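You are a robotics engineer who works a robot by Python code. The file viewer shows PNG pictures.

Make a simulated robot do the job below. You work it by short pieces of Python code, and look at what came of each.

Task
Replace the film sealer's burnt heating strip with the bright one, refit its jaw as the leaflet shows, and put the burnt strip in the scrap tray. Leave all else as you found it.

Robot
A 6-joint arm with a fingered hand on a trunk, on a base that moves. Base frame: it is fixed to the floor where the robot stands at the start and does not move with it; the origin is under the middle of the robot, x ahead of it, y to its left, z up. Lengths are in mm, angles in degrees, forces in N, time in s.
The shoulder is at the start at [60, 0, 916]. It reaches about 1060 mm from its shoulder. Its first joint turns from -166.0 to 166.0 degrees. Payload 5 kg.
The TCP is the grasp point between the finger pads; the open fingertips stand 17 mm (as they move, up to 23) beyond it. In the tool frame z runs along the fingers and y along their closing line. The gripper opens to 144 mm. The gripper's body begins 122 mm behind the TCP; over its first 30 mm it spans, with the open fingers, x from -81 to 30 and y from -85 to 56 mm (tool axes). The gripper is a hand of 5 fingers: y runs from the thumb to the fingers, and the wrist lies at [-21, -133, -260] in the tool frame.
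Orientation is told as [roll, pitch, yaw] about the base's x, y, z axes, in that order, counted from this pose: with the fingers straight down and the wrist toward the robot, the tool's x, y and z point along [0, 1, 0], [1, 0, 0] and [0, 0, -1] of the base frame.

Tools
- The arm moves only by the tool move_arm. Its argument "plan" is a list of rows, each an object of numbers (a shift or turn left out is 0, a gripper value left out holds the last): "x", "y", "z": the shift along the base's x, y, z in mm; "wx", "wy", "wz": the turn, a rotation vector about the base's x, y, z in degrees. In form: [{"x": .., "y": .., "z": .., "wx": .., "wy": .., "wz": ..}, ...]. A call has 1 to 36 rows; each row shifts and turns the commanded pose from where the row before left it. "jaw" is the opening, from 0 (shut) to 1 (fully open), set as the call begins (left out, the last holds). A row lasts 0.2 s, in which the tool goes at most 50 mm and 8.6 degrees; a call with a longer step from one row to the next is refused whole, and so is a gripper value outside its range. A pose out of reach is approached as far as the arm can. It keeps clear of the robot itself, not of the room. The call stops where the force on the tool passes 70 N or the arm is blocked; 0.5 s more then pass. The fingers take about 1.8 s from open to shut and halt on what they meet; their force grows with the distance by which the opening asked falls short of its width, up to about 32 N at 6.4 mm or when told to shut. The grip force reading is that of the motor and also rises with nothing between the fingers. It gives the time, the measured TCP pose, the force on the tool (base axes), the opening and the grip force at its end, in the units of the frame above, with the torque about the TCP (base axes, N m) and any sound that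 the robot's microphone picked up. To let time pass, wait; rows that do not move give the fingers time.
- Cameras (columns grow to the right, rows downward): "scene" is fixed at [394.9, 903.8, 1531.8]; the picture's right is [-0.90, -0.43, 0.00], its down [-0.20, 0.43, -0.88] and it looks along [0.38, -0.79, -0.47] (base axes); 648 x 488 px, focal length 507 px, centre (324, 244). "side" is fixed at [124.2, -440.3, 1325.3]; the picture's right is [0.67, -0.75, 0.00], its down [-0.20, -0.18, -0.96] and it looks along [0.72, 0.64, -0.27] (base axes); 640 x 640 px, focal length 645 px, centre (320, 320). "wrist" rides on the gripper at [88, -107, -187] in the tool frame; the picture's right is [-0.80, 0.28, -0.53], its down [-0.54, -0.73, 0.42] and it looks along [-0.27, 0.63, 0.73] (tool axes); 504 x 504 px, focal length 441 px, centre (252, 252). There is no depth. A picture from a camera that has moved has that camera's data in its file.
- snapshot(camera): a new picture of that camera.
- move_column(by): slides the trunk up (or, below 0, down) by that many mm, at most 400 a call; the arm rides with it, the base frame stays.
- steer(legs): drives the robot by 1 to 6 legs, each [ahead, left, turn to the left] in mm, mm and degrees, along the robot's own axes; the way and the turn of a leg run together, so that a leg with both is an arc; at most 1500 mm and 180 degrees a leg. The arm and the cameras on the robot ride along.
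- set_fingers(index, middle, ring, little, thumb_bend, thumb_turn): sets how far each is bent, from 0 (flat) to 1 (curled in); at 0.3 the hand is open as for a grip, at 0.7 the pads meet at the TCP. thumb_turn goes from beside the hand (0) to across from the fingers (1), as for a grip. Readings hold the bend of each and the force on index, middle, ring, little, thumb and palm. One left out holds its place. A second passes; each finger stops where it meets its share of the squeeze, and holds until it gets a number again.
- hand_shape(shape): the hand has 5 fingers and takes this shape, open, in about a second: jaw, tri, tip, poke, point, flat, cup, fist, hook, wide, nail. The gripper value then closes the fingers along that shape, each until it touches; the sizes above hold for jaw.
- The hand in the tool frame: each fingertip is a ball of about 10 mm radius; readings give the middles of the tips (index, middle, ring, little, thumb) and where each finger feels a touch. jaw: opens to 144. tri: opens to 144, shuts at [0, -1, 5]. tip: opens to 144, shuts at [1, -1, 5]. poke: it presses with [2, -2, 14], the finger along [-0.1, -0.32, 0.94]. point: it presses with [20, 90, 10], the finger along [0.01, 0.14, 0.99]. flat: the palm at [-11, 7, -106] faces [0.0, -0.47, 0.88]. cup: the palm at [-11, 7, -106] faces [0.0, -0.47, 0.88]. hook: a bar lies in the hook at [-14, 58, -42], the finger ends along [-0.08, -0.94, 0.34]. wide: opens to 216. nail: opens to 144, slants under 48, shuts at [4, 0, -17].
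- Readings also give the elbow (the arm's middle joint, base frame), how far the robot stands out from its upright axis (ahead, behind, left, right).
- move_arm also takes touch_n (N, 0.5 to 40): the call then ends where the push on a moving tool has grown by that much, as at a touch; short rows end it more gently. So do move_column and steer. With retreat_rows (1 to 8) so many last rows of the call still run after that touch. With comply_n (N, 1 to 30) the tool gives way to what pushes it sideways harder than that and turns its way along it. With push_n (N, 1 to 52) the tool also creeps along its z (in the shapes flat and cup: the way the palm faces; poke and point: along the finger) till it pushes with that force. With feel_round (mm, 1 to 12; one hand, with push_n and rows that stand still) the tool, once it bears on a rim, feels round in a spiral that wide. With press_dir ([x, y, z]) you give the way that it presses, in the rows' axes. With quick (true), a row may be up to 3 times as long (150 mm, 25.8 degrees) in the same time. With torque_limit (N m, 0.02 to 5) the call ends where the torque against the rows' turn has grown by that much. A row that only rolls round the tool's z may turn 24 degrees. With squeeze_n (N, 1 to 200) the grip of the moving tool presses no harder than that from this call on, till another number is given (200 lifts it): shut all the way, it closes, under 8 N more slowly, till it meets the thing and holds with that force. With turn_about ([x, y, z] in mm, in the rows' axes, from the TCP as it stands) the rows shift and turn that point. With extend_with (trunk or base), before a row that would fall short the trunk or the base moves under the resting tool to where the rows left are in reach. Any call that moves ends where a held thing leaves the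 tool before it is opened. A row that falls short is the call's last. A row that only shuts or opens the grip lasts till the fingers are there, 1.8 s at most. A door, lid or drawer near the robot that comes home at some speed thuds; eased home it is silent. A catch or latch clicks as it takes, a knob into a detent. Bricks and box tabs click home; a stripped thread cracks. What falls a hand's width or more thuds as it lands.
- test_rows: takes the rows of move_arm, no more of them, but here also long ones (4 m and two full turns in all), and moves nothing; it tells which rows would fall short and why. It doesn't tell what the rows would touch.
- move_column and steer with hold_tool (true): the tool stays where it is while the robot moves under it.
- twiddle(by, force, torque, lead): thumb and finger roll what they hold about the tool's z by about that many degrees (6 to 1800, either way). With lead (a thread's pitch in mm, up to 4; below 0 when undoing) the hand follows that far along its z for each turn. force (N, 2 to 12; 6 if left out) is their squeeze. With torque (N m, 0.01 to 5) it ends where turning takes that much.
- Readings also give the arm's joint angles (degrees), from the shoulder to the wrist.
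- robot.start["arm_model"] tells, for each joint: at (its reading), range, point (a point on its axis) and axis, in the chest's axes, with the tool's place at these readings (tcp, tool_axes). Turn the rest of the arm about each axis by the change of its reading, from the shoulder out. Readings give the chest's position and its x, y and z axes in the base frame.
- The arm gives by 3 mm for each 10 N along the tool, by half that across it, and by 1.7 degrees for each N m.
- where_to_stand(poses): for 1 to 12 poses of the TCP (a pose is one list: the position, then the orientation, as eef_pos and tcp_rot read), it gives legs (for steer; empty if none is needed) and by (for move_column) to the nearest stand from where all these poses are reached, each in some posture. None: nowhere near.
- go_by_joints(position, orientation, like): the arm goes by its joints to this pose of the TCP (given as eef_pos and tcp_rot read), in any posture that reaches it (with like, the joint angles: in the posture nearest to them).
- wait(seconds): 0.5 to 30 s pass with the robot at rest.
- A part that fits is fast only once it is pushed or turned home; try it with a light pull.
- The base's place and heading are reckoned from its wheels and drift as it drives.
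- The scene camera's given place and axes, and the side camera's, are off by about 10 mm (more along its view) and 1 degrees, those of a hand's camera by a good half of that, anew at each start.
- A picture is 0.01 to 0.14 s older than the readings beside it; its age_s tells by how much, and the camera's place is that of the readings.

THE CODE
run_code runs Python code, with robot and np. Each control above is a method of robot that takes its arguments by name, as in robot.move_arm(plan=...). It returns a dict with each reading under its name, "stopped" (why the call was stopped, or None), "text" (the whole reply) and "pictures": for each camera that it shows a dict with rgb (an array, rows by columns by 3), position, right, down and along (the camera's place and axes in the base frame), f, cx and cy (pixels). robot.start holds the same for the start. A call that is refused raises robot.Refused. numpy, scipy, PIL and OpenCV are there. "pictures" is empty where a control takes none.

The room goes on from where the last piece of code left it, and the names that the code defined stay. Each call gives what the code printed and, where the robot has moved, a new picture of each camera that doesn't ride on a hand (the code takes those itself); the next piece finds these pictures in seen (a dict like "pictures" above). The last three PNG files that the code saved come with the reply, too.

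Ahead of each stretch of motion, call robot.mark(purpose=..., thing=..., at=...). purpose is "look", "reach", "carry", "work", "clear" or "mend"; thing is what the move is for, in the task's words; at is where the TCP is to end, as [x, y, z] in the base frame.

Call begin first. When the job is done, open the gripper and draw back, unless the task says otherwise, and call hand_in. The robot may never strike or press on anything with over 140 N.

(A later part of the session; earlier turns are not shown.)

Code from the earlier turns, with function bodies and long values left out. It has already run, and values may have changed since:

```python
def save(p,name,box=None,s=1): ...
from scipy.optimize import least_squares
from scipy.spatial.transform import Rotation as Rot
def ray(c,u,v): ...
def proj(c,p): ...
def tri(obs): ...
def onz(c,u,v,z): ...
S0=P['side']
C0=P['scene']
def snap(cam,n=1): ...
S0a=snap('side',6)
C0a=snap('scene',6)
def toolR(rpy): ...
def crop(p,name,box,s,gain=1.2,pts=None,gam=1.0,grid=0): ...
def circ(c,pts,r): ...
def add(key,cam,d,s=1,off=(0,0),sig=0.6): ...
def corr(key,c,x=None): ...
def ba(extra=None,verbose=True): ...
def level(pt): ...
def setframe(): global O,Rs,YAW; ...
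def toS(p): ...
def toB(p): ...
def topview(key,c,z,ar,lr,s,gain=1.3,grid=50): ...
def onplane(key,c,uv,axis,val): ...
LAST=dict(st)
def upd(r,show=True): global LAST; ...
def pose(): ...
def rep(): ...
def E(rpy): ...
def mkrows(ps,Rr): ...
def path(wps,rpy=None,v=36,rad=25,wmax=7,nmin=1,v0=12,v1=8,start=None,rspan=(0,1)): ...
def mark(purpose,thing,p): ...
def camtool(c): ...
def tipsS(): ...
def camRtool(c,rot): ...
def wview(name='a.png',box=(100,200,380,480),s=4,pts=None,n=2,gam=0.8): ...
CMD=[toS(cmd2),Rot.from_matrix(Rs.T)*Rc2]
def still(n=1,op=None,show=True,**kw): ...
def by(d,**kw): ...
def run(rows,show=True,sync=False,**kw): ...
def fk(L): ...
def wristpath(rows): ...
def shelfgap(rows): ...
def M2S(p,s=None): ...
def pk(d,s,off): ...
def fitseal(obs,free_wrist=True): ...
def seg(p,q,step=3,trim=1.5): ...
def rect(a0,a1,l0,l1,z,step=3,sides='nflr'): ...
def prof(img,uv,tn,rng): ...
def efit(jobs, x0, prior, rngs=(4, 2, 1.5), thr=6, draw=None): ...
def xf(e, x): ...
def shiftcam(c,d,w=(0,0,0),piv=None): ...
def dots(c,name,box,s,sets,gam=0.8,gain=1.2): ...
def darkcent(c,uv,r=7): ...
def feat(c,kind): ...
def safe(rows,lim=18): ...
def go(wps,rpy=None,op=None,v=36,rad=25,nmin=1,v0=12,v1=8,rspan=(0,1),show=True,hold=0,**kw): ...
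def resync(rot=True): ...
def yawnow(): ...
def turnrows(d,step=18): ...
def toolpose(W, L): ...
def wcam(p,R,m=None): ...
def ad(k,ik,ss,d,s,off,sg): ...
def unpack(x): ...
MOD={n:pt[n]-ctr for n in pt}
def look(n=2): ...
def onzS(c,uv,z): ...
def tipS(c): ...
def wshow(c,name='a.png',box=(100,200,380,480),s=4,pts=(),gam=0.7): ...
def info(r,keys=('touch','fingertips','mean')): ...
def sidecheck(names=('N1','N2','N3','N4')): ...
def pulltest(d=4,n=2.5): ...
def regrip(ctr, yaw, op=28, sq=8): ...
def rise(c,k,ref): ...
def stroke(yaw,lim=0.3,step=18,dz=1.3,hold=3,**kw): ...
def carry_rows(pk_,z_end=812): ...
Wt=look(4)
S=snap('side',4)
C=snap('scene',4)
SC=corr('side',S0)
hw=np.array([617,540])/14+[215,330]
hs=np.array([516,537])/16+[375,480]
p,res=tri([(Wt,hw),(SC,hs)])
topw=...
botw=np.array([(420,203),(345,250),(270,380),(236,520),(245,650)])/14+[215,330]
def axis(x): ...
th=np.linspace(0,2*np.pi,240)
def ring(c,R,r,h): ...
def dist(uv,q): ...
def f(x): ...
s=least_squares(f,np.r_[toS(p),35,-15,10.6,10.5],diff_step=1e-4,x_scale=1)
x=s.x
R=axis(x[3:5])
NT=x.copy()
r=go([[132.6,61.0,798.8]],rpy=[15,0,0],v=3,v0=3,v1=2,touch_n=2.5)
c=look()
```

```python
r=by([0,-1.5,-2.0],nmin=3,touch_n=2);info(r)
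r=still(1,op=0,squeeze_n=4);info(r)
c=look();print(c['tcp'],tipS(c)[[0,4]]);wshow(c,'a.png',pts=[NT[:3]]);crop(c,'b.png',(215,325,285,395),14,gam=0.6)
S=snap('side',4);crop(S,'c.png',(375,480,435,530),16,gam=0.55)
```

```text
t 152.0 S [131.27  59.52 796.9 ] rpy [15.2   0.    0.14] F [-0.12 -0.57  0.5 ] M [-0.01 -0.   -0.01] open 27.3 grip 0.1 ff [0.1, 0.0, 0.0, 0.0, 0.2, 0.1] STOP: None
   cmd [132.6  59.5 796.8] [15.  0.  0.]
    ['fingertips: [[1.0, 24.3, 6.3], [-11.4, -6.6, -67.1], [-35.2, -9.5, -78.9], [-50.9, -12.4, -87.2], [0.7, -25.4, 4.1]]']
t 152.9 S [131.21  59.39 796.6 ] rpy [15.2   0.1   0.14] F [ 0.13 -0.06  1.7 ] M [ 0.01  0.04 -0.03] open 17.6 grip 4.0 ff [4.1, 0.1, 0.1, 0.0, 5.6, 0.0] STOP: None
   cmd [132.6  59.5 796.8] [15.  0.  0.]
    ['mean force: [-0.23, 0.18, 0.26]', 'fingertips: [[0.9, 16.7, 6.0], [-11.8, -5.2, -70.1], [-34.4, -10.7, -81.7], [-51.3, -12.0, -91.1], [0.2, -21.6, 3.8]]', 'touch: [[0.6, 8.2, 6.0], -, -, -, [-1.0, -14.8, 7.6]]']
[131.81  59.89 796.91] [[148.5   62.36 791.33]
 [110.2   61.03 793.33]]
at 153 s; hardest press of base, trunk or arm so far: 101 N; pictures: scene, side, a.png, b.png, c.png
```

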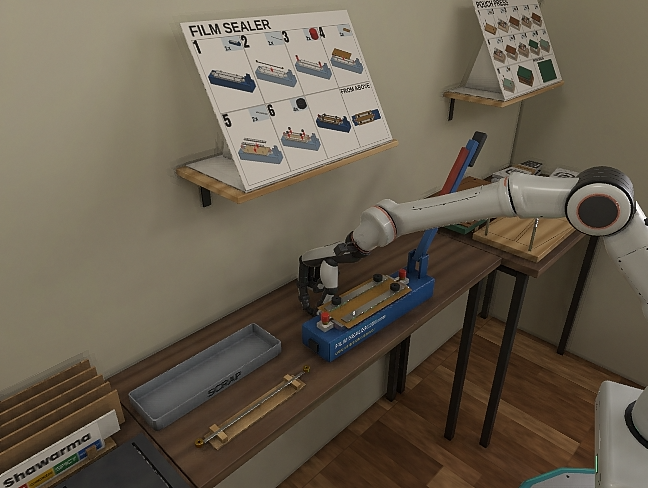

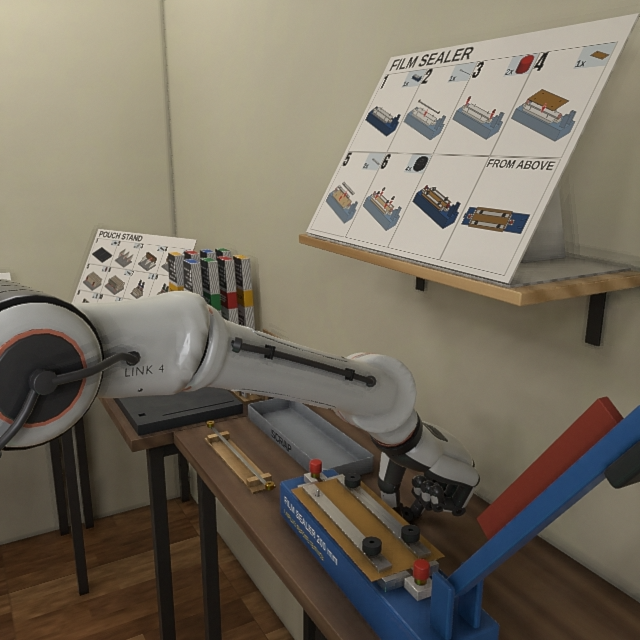

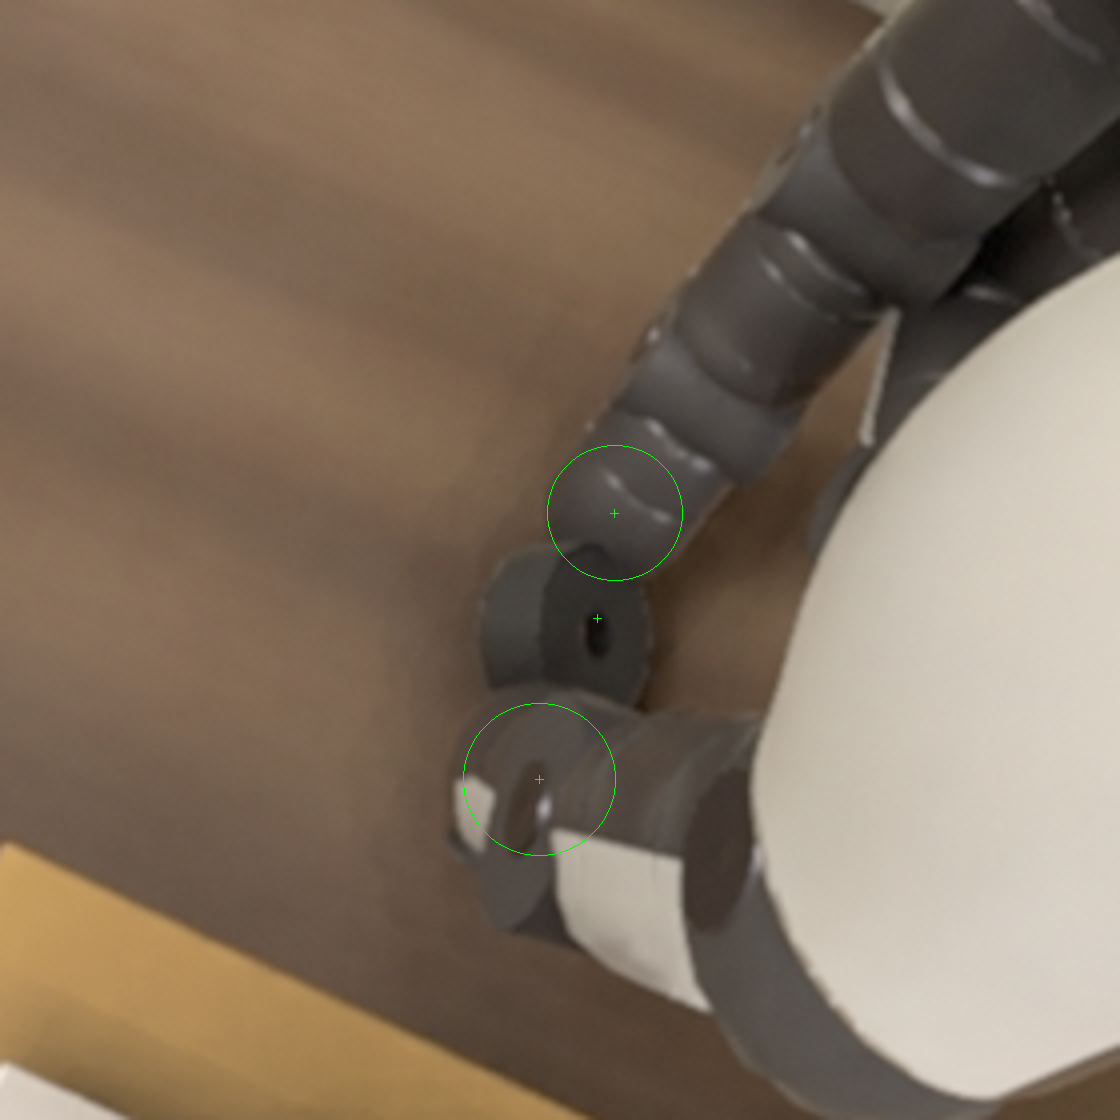

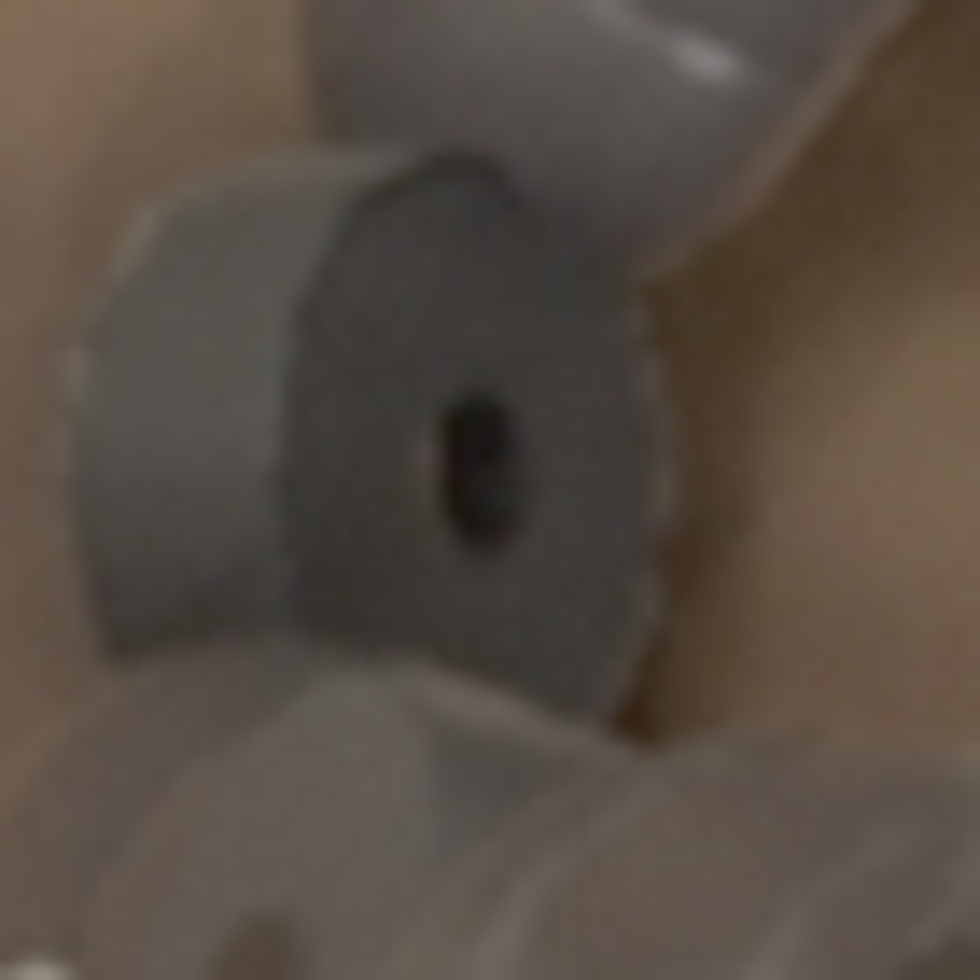

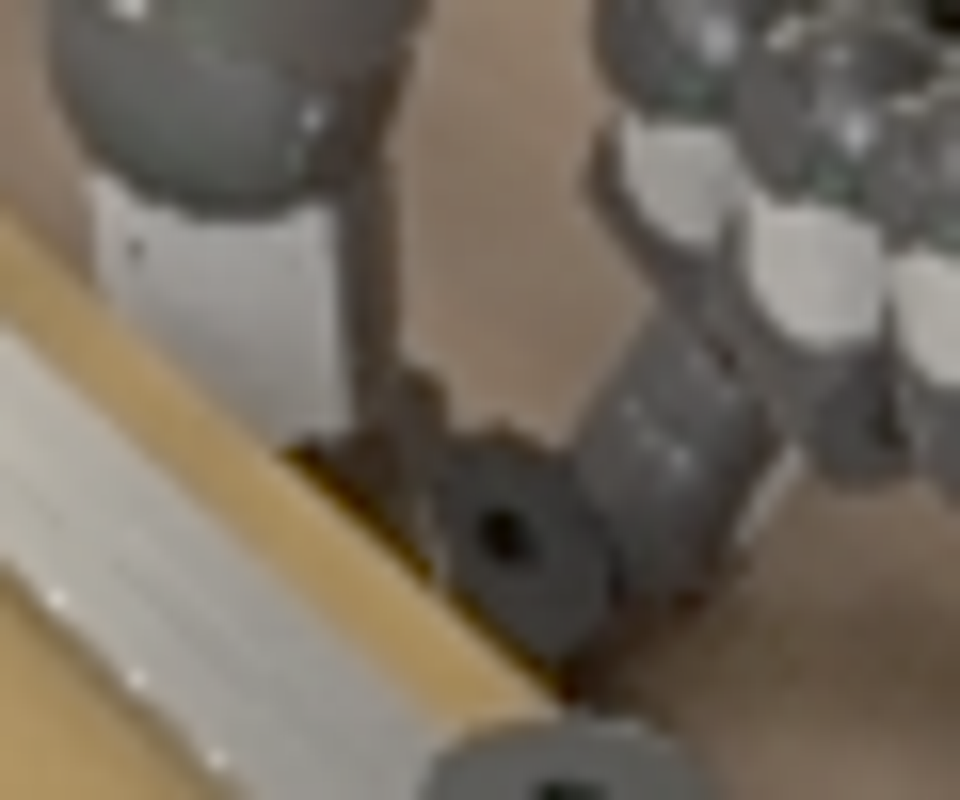

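```python
rows=path([[132.6,60,802],[134,70,803]],rpy=[-21.5,0,0],start=tuple(CMD),rad=2,wmax=8,rspan=(0.15,1))
print(robot.test_rows(plan=rows)['text'])
r=run(safe(rows));info(r)
c=look(3);print(c['tcp'],tipS(c)[[0,4]]);crop(c,'b.png',(215,325,285,395),14,gam=0.6)
S=snap('side',4);crop(S,'c.png',(375,480,435,530),16,gam=0.55)
```

```text
every row is in reach
fingertips at the last pose, as now bent (base frame): [[864.0, 15.0, 798.0], [848.0, 37.0, 874.0], [838.0, 22.0, 893.0], [832.0, 12.0, 907.0], [828.0, 27.0, 800.0]]
t 155.1 S [132.46  69.33 804.  ] rpy [-21.3    0.2    0.34] F [0.41 0.03 0.3 ] M [ 0.01  0.03 -0.03] open 15.0 grip 3.7 ff [4.4, 0.0, 0.0, 0.0, 4.3, 0.1] STOP: None
   cmd [134.  70. 803.] [-21.5   0.    0. ]
    ['fingertips: [[0.9, 16.7, 6.0], [-12.6, -6.1, -78.4], [-34.4, -7.8, -87.7], [-51.6, -10.2, -95.7], [1.1, -20.7, 5.4]]', 'touch: [[1.5, 9.9, 5.8], -, -, -, [0.3, -12.4, 4.0]]']
[132.57  70.69 804.  ] [[149.27  69.44 798.04]
 [111.87  69.64 798.61]]
at 155 s; hardest press of base, trunk or arm so far: 101 N; pictures: scene, side, b.png, c.png
```

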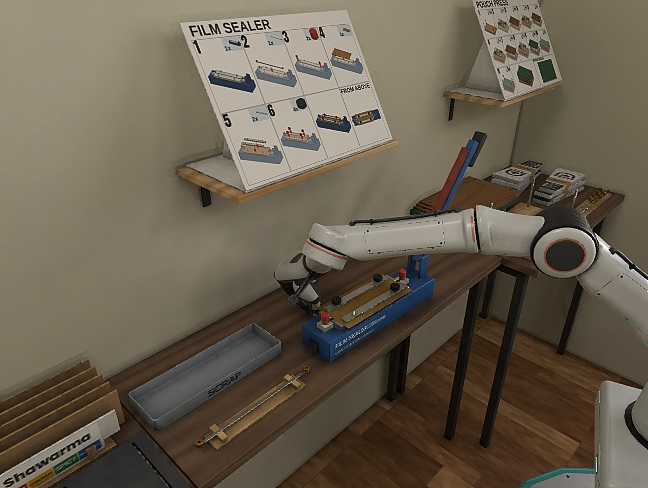

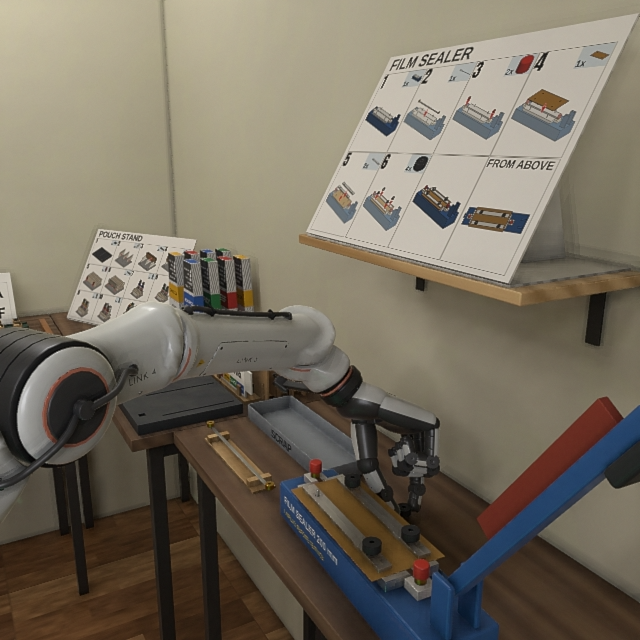

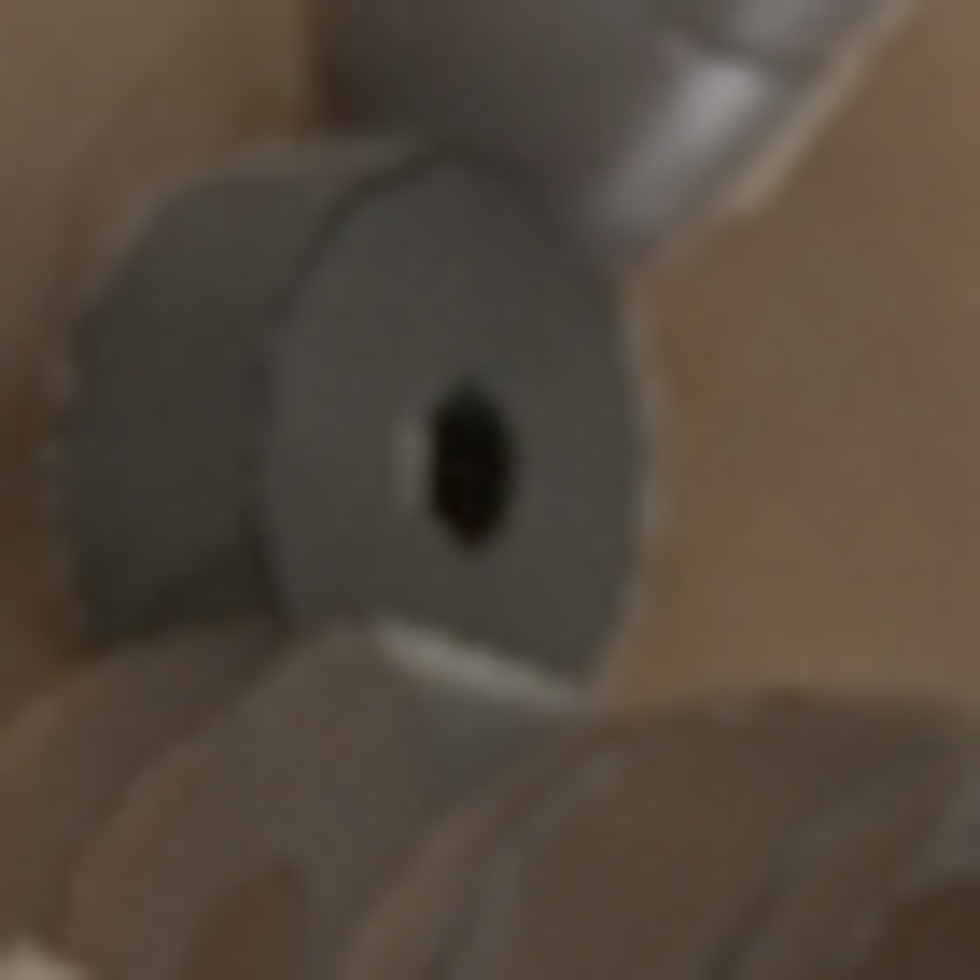

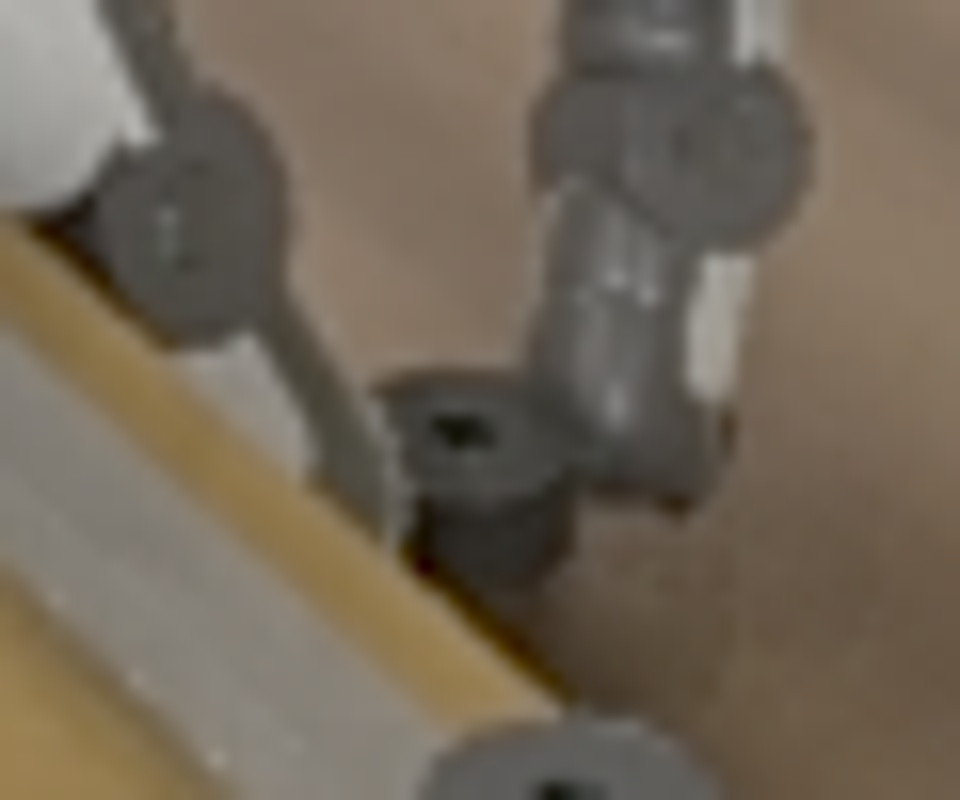

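```python
Wt=c
hw=np.array([462,465])/14+[215,325];hs=np.array([463,432])/16+[375,480]
topw=np.array([(445,145),(375,180),(300,255),(268,380),(262,510),(290,600),(530,190),(610,290),(648,420),(645,560),(600,690)])/14+[215,325]
botw=np.array([(230,160),(150,205),(85,300),(58,450),(70,590)])/14+[215,325]
def f(x):
    c=x[:3];R=axis(x[3:5])
    return np.r_[proj(Wt,toB(c))-hw,proj(SC,toB(c))-hs,dist(topw,proj(Wt,toB(ring(c,R,10.7,0)))),dist(botw,proj(Wt,toB(ring(c,R,10.7,9.8))))]
s=least_squares(f,np.r_[131,69,801,0,0],diff_step=None);print(s.x,s.fun.round(1))
if np.hypot(*s.x[3:5])<9:
    r=by([0,0,-12],v=1.5,v0=2,v1=1.5,touch_n=2);info(r)
    c=look(3);print(c['tcp']);crop(c,'b.png',(215,325,285,395),14,gam=0.6)
    S=snap('side',4);crop(S,'c.png',(375,480,435,530),16,gam=0.55)
```

```text
[131.01  69.65 801.11  -0.28  -2.47] [-0.1 -0.6  0.  -0.5  0.7  0.2  0.4  0.3  0.   0.5  0.5  0.2  0.1  0.3  0.7  0.8  0.4  0.3  0.2  0.4]
t 156.9 S [132.53  69.77 798.5 ] rpy [-21.3    0.2    0.34] F [-0.6  -0.42  2.1 ] M [ 0.   -0.07 -0.03] open 16.9 grip 2.8 ff [5.1, 0.0, 0.0, 0.0, 3.7, 0.0] STOP: stopped in row 7: the force on the tool changed by as much as was asked; the commanded pose now lies on the row's line, as far along as the tool got
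   cmd [134.   70.  798.5] [-21.5   0.    0. ]
    ['fingertips: [[1.0, 18.2, 6.2], [-11.4, -4.9, -76.0], [-34.8, -8.3, -88.0], [-52.1, -10.1, -95.6], [0.2, -21.1, 4.3]]', 'touch: [[2.2, 11.7, 9.3], -, -, -, [-0.1, -11.5, 3.5]]']
[132.25  71.39 799.2 ]
at 157 s; hardest press of base, trunk or arm so far: 101 N; pictures: scene, side, b.png, c.png
```

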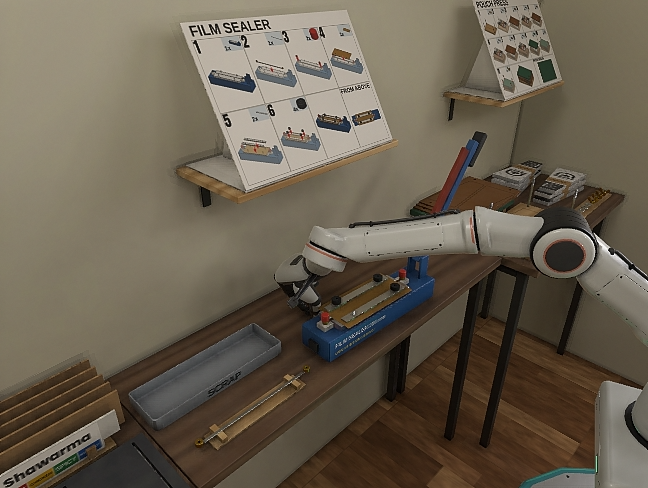

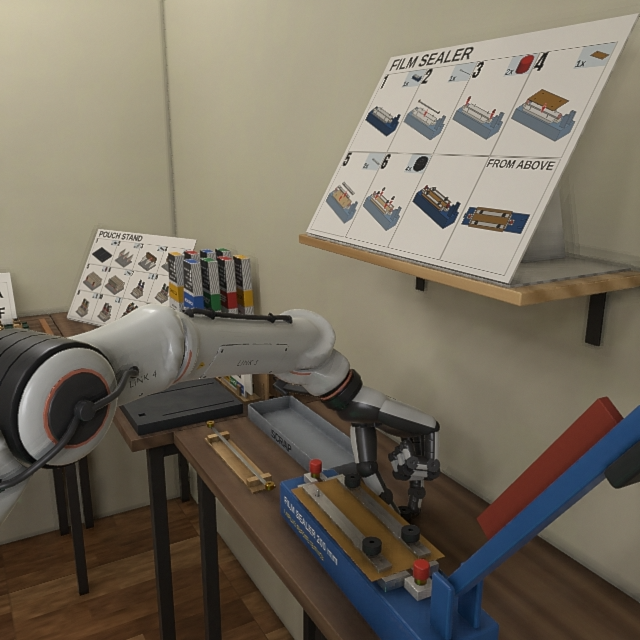

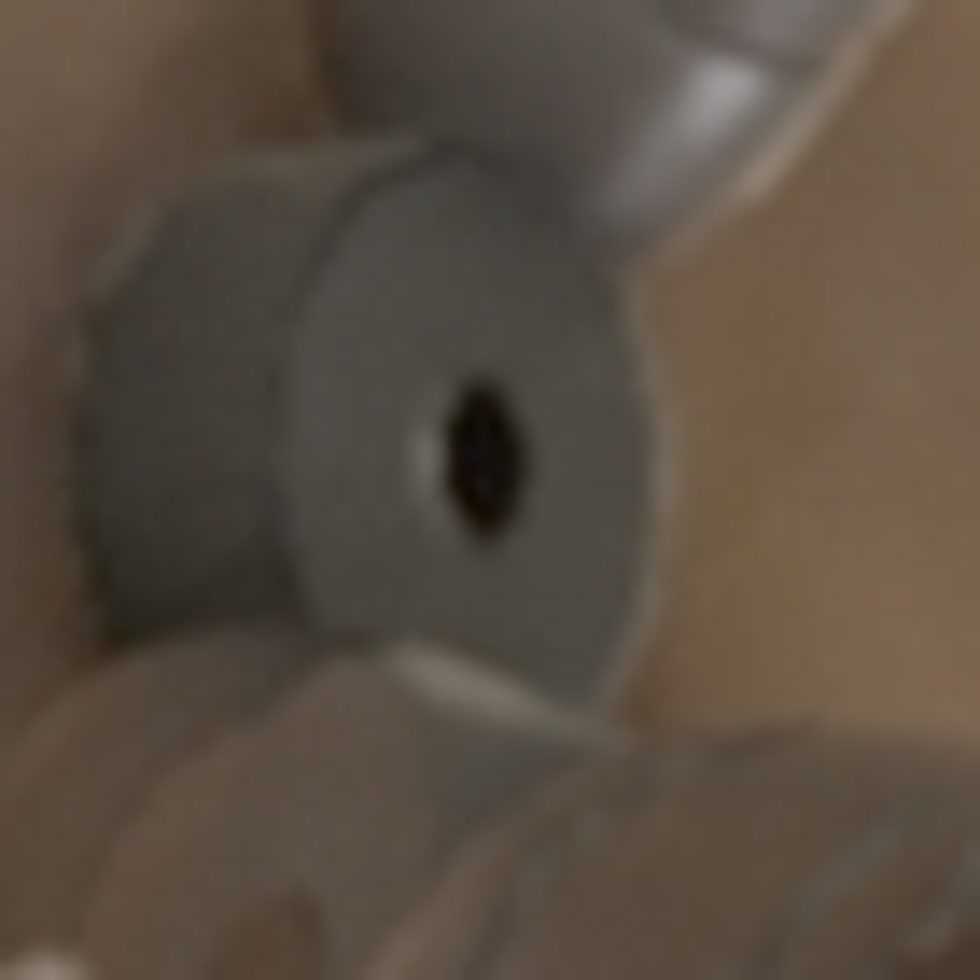

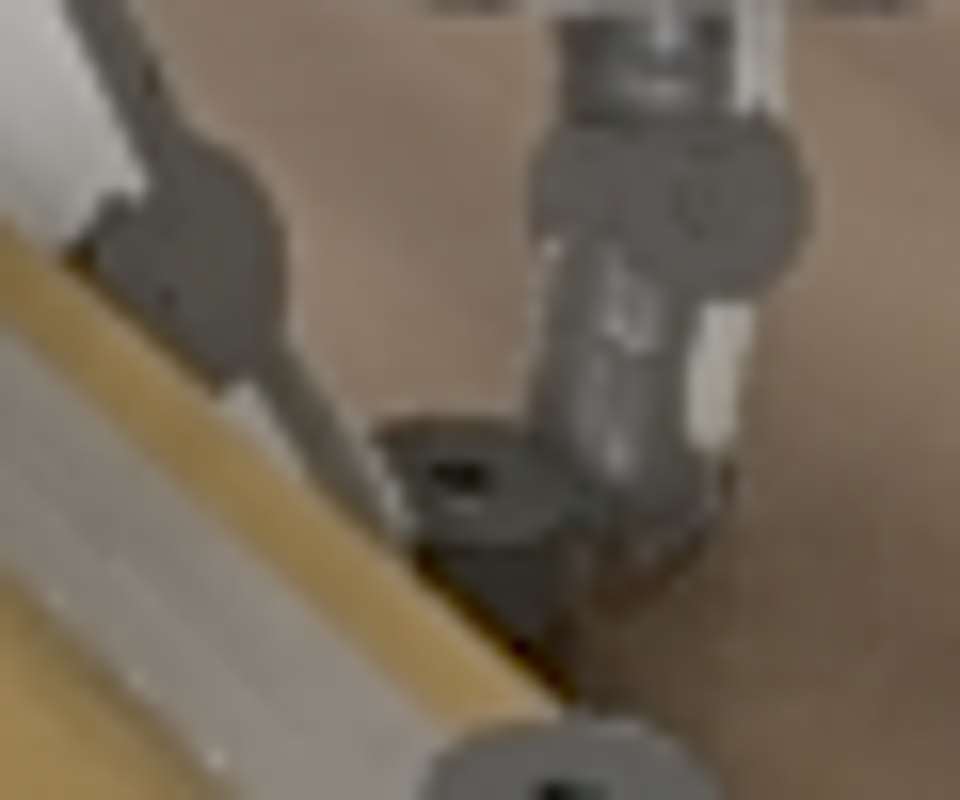

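```python
r=still(1,op=26);info(r)
c=look(3);print(c['tcp']);crop(c,'b.png',(215,325,285,395),14,gam=0.6)
S=snap('side',4);crop(S,'c.png',(375,480,435,530),16,gam=0.55)
hw=darkcent(c,(249,358),8);hs=darkcent(S,(403.9,510),3);p,res=tri([(c,hw),(SC,hs)]);print(hw,hs,toS(p),res)
```

```text
t 158.2 S [132.56  69.68 798.3 ] rpy [-21.3    0.2    0.34] F [-0.31 -0.32  0.2 ] M [-0.02  0.    0.  ] open 27.1 grip 0.0 ff [0.7, 0.1, 0.0, 0.0, 0.0, 0.0] STOP: None
   cmd [134.   70.  798.5] [-21.5   0.    0. ]
    ['mean force: [-0.3, -0.21, 0.77]', 'fingertips: [[0.4, 23.2, 5.6], [-11.4, -4.9, -76.0], [-34.8, -8.3, -88.0], [-52.1, -10.1, -95.6], [0.4, -23.9, 4.5]]', 'touch: [[4.4, 25.0, 18.1], -, -, -, -]']
[132.26  71.32 799.01]
[246.68 358.69] [403.16 510.86] [130.27  69.61 794.52] [array([-0.72,  0.61]), array([ 0.22, -0.23])]
at 158 s; hardest press of base, trunk or arm so far: 101 N; pictures: scene, side, b.png, c.png
```

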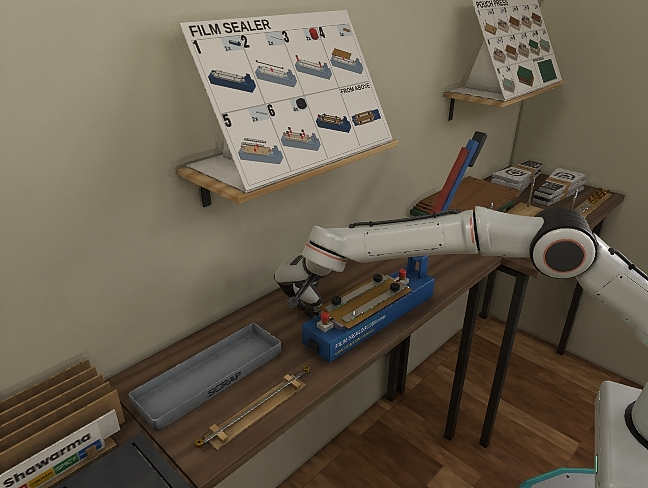

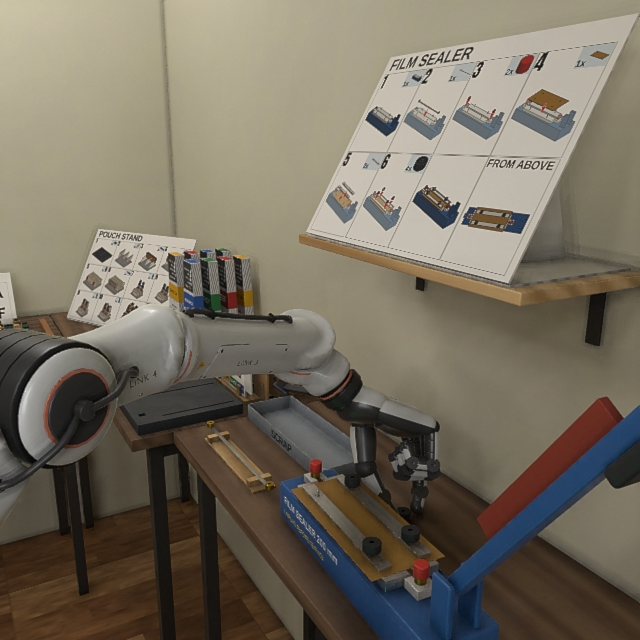

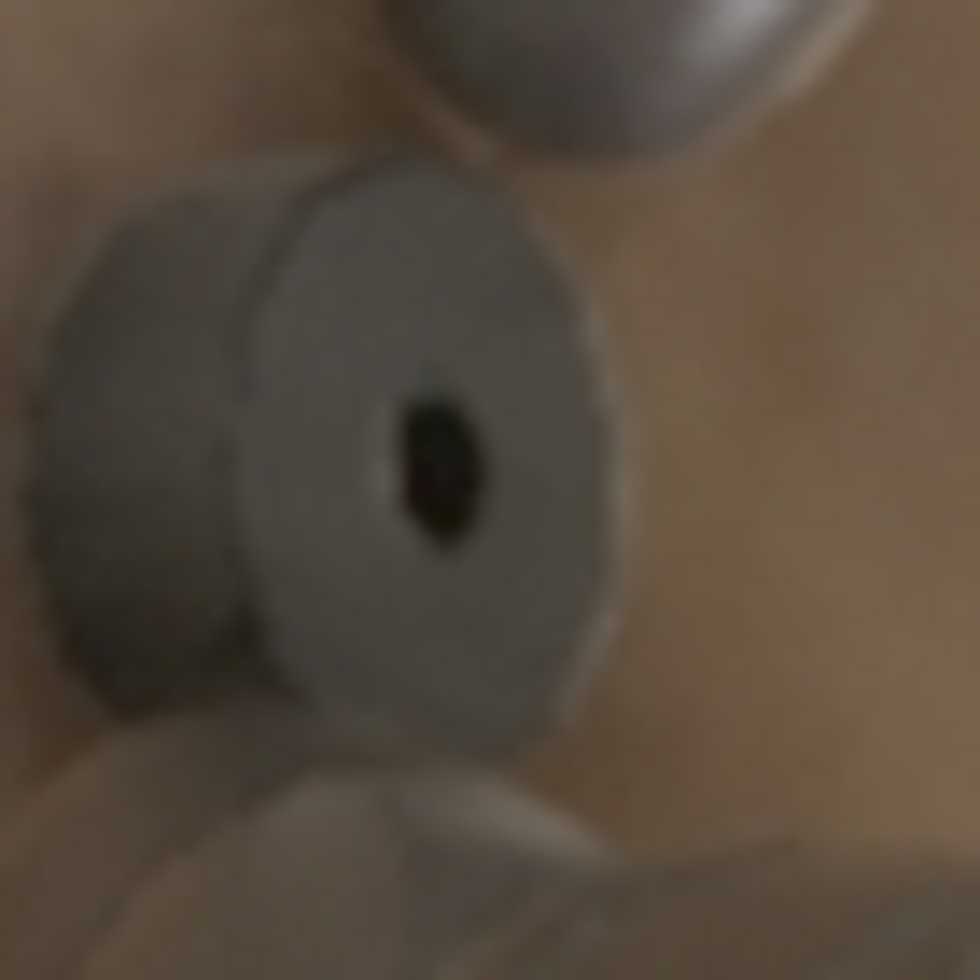

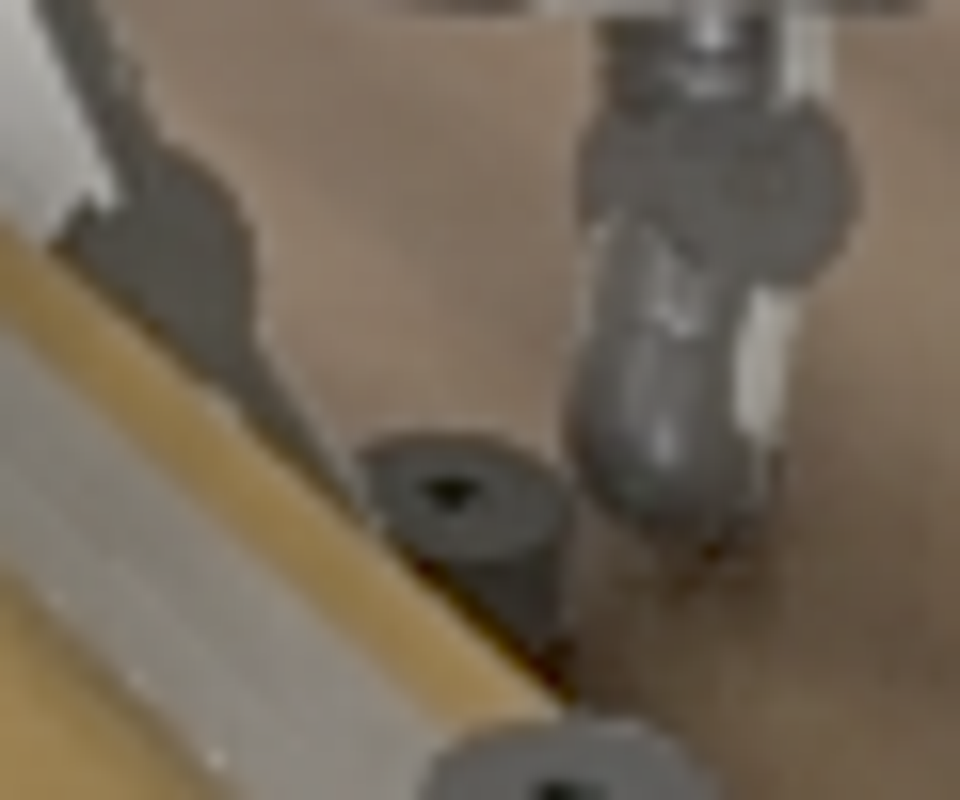

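```python
ZB=780.4
PARKED={'N1':np.array([130.6,69.6,794.7])}
def chain(segs):
    # segs: list of (waypoints, rpy, options)
    rows=[];stt=tuple(CMD)
    for wps,rpy,kw in segs:
        rows+=path(wps,rpy,start=stt,**kw);stt=(np.array(wps[-1],float),E(rpy) if rpy is not None else stt[1])
    return rows
def centre(c,p,r=8):
    u=darkcent(c,proj(c,toB(p)),r);e=onzS(c,u,p[2])-p
    return c['tcp']-e,e
N2=M2S(MOD['N2'])
mark('reach','black nut, rear left',[N2[0],N2[1],877.5])
CMD[0][:2]=[132.5,70.5]
rows=chain([([[132,70.5,830],[128,71,895]],[0,0,0],dict(v0=10,v1=40,v=30,rspan=(0.2,1))),([[100,71,906],[N2[0],N2[1],903],[N2[0],N2[1],894]],[0,0,-80],dict(v0=30,v1=30,wmax=8.3,rad=12))])
print(len(rows),shelfgap(rows).round(0))
print(robot.test_rows(plan=rows+[dict(z=-16)]+[dict(wz=20)]*7+[dict(wz=6)])['text'])
```

```text
15 [84. 70. 49. 37. 32. 41. 49. 55. 58. 59. 58. 54. 49. 42. 30.]
every row is in reach
fingertips at the last pose, as now bent (base frame): [[778.0, 69.0, 871.0], [768.0, 41.0, 953.0], [783.0, 23.0, 964.0], [794.0, 10.0, 972.0], [746.0, 35.0, 873.0]]
at 158 s; hardest press of base, trunk or arm so far: 101 N; pictures: scene, side
```

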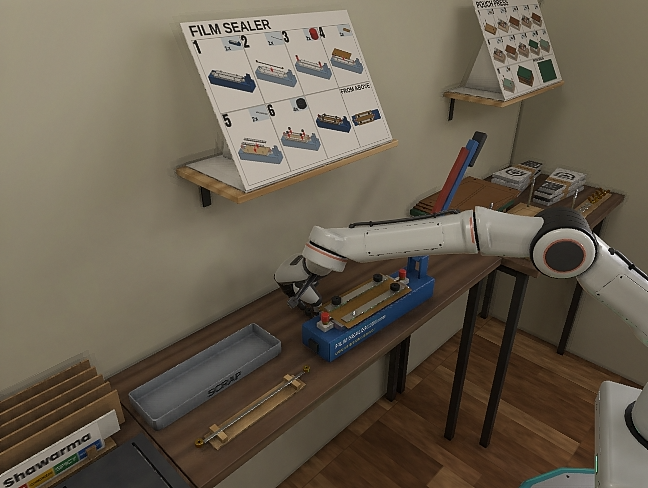

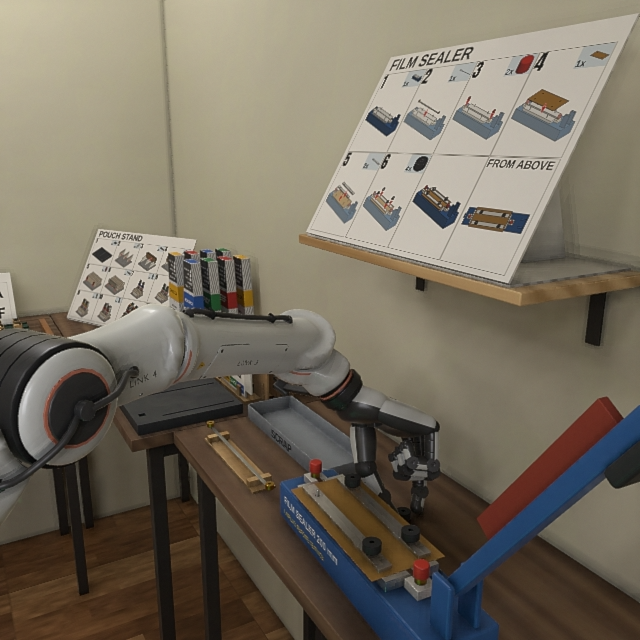

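```python
SH=toS([60,0,914])
def housing(p,R):
    w=p+R.apply([-133,-21,260]);fl=R.apply([0.602,0,-0.798])
    d=w-SH;L=np.linalg.norm(d);h=np.r_[d[:2],0]/np.linalg.norm(d[:2]);el=np.arctan2(d[2],np.linalg.norm(d[:2]))
    al=np.arccos(np.clip((356**2+L*L-412**2)/(2*356*L),-1,1));e=SH+356*(h*np.cos(el+al)+np.array([0,0,1])*np.sin(el+al))
    fa=(w-e)/np.linalg.norm(w-e);ax=np.cross(fa,fl);ax/=np.linalg.norm(ax);u=np.cross(ax,fa)
    t=np.linspace(0,2*np.pi,24)[:,None]
    pts=[w+s*ax+r*(np.cos(t)*fa+np.sin(t)*u) for s,r in((-55,36),(-40,48),(0,49),(35,48),(50,36))]
    pts+= [w+s*fl+45*(np.cos(t)*ax+np.sin(t)*np.cross(ax,fl)) for s in (50,90)]
    return np.vstack(pts),L
def shelfgap(rows):
    p,R=CMD;out=[]
    for w in rows:
        p=p+np.array([w.get(k,0) for k in 'xyz'])@Rs;R=Rot.from_rotvec(np.array([w.get(k,0) for k in ('wx','wy','wz')])@Rs,degrees=True)*R
        q,L=housing(p,R);out.append(np.hypot(np.maximum(76-q[:,0],0),np.maximum(1166-q[:,2],0)).min())
    return np.array(out)
q,L=housing(np.array([-32.67,64.98,872.9]),E([2.6,.1,108.24]));print('at the hit',np.hypot(np.maximum(76-q[:,0],0),np.maximum(1166-q[:,2],0)).min())
print(shelfgap(rows+[dict(z=-16)]+[dict(wz=20)]*7+[dict(wz=6)]).round(0))
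def safe(rows,lim=15):
    g=shelfgap(rows).min()
    assert g>lim,('shelf gap',g)
    return rows
r=run(safe(rows),jaw=28/144)
c=look();t,e=centre(c,N2);print(t,e);wshow(c,'a.png',pts=[N2])
```

```text
at the hit 0.0
[ 69.  55.  36.  25.  21.  31.  38.  43.  47.  49.  48.  45.  39.  32.  20.  22.  61.  91. 107. 107.  96.  74.  39.  26.]
t 161.6 S [ 42.7   72.31 893.2 ] rpy [  0.4    0.2  -79.96] F [-0.51  0.25  0.8 ] M [ 0.04 -0.03  0.  ] open 26.2 grip 0.1 ff [0.0, 0.0, 0.0, 0.2, 0.0, 0.0] STOP: None
   cmd [ 41.14  71.84 894.  ] [  0.   0. -80.]
[ 42.92  73.97 893.88] [-0.73 -0.23  0.  ]
at 162 s; hardest press of base, trunk or arm so far: 101 N; pictures: scene, side, a.png
```

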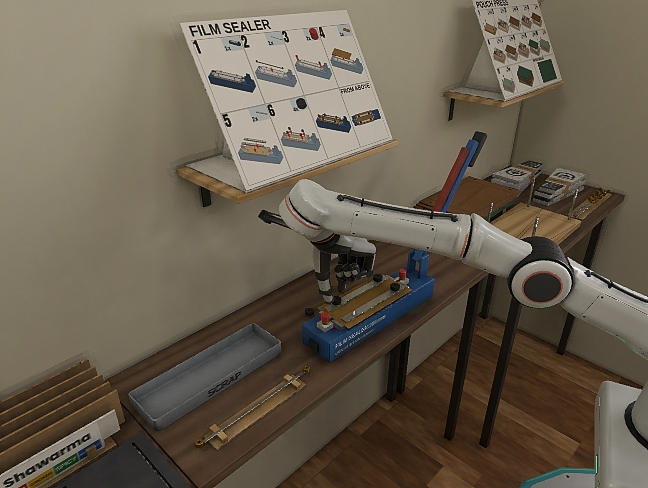

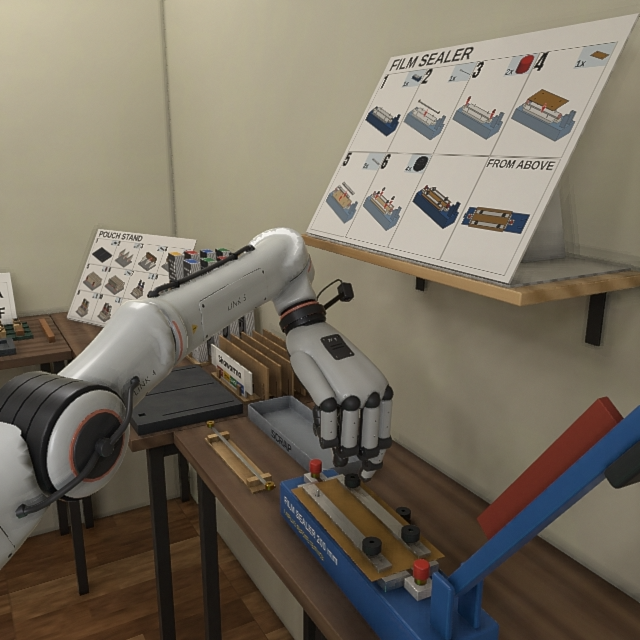

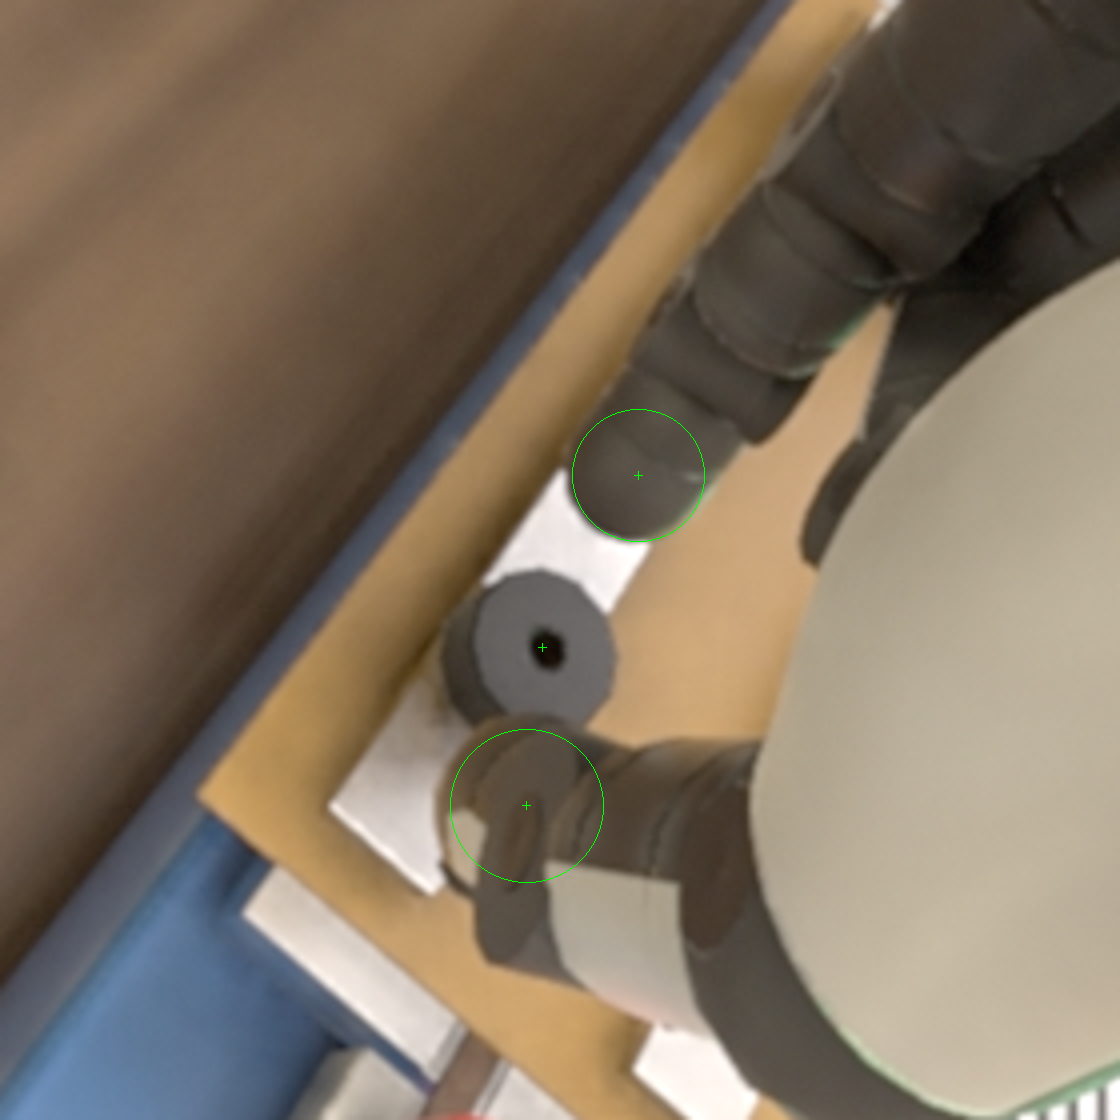

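```python
print(LAST['joint angles'])
def descend(p,z,c):
    t,e=centre(c,p);CMD[0]=t.copy()
    r=go([[p[0],p[1],z+8],[p[0],p[1],z]],rad=3,v=6,v0=6,v1=2,touch_n=3)
    return r
descend(N2,877.6,c)
c=look();t,e=centre(c,N2);print(t,e,darkcent(c,proj(c,toB(N2)),8));wshow(c,'a.png',pts=[N2])
mark('work','black nut, rear left',[N2[0],N2[1],877.6])
r=still(1,op=0,squeeze_n=9);info(r)
r,F=stroke(65,dz=0.3,step=16,hold=0,lim=0.35)
c=look();wshow(c,'b.png',pts=[N2]);sidecheck(('N3','N4'));
```

```text
[-15.0, 57.9, 0.0, 25.3, -89.9, 140.4, 51.4]
t 163.0 S [ 40.41  69.1  878.  ] rpy [  0.1    0.1  -79.96] F [-0.03  0.09 -0.3 ] M [-0.02 -0.02  0.01] open 26.2 grip 0.0 ff [0.2, 0.0, 0.0, 0.0, 0.0, 0.1] STOP: None
   cmd [ 41.14  71.84 877.6 ] [  0.   0. -80.]
[ 39.95  70.55 877.28] [0.31 0.68 0.  ] [245.55 355.84]
t 163.9 S [ 40.48  68.59 877.7 ] rpy [  0.1    0.1  -79.96] F [-0.48  0.15  0.2 ] M [0.03 0.   0.01] open 17.4 grip 9.0 ff [7.2, 0.0, 0.0, 0.0, 7.8, 0.0] STOP: None
   cmd [ 41.14  71.84 877.6 ] [  0.   0. -80.]
    ['mean force: [-0.19, 0.33, 0.48]', 'fingertips: [[0.6, 17.8, 5.7], [-11.6, -6.1, -69.1], [-34.9, -9.9, -82.8], [-51.5, -11.0, -91.6], [-0.6, -21.1, 3.6]]', 'touch: [[-0.3, 9.4, 5.4], -, -, -, [2.4, -13.4, 4.5]]']
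  stroke: t 166.8 p [ 42.25  68.98 878.  ] yaw 65.0 F [2.35 2.7  0.7 ] Mz -0.05 open 15.5 [10.5, 6.6] None
   side [('N3', array([-0.23,  0.23])), ('N4', array([-0.02,  0.25]))]
at 167 s; hardest press of base, trunk or arm so far: 101 N; pictures: scene, side, a.png, b.png
```

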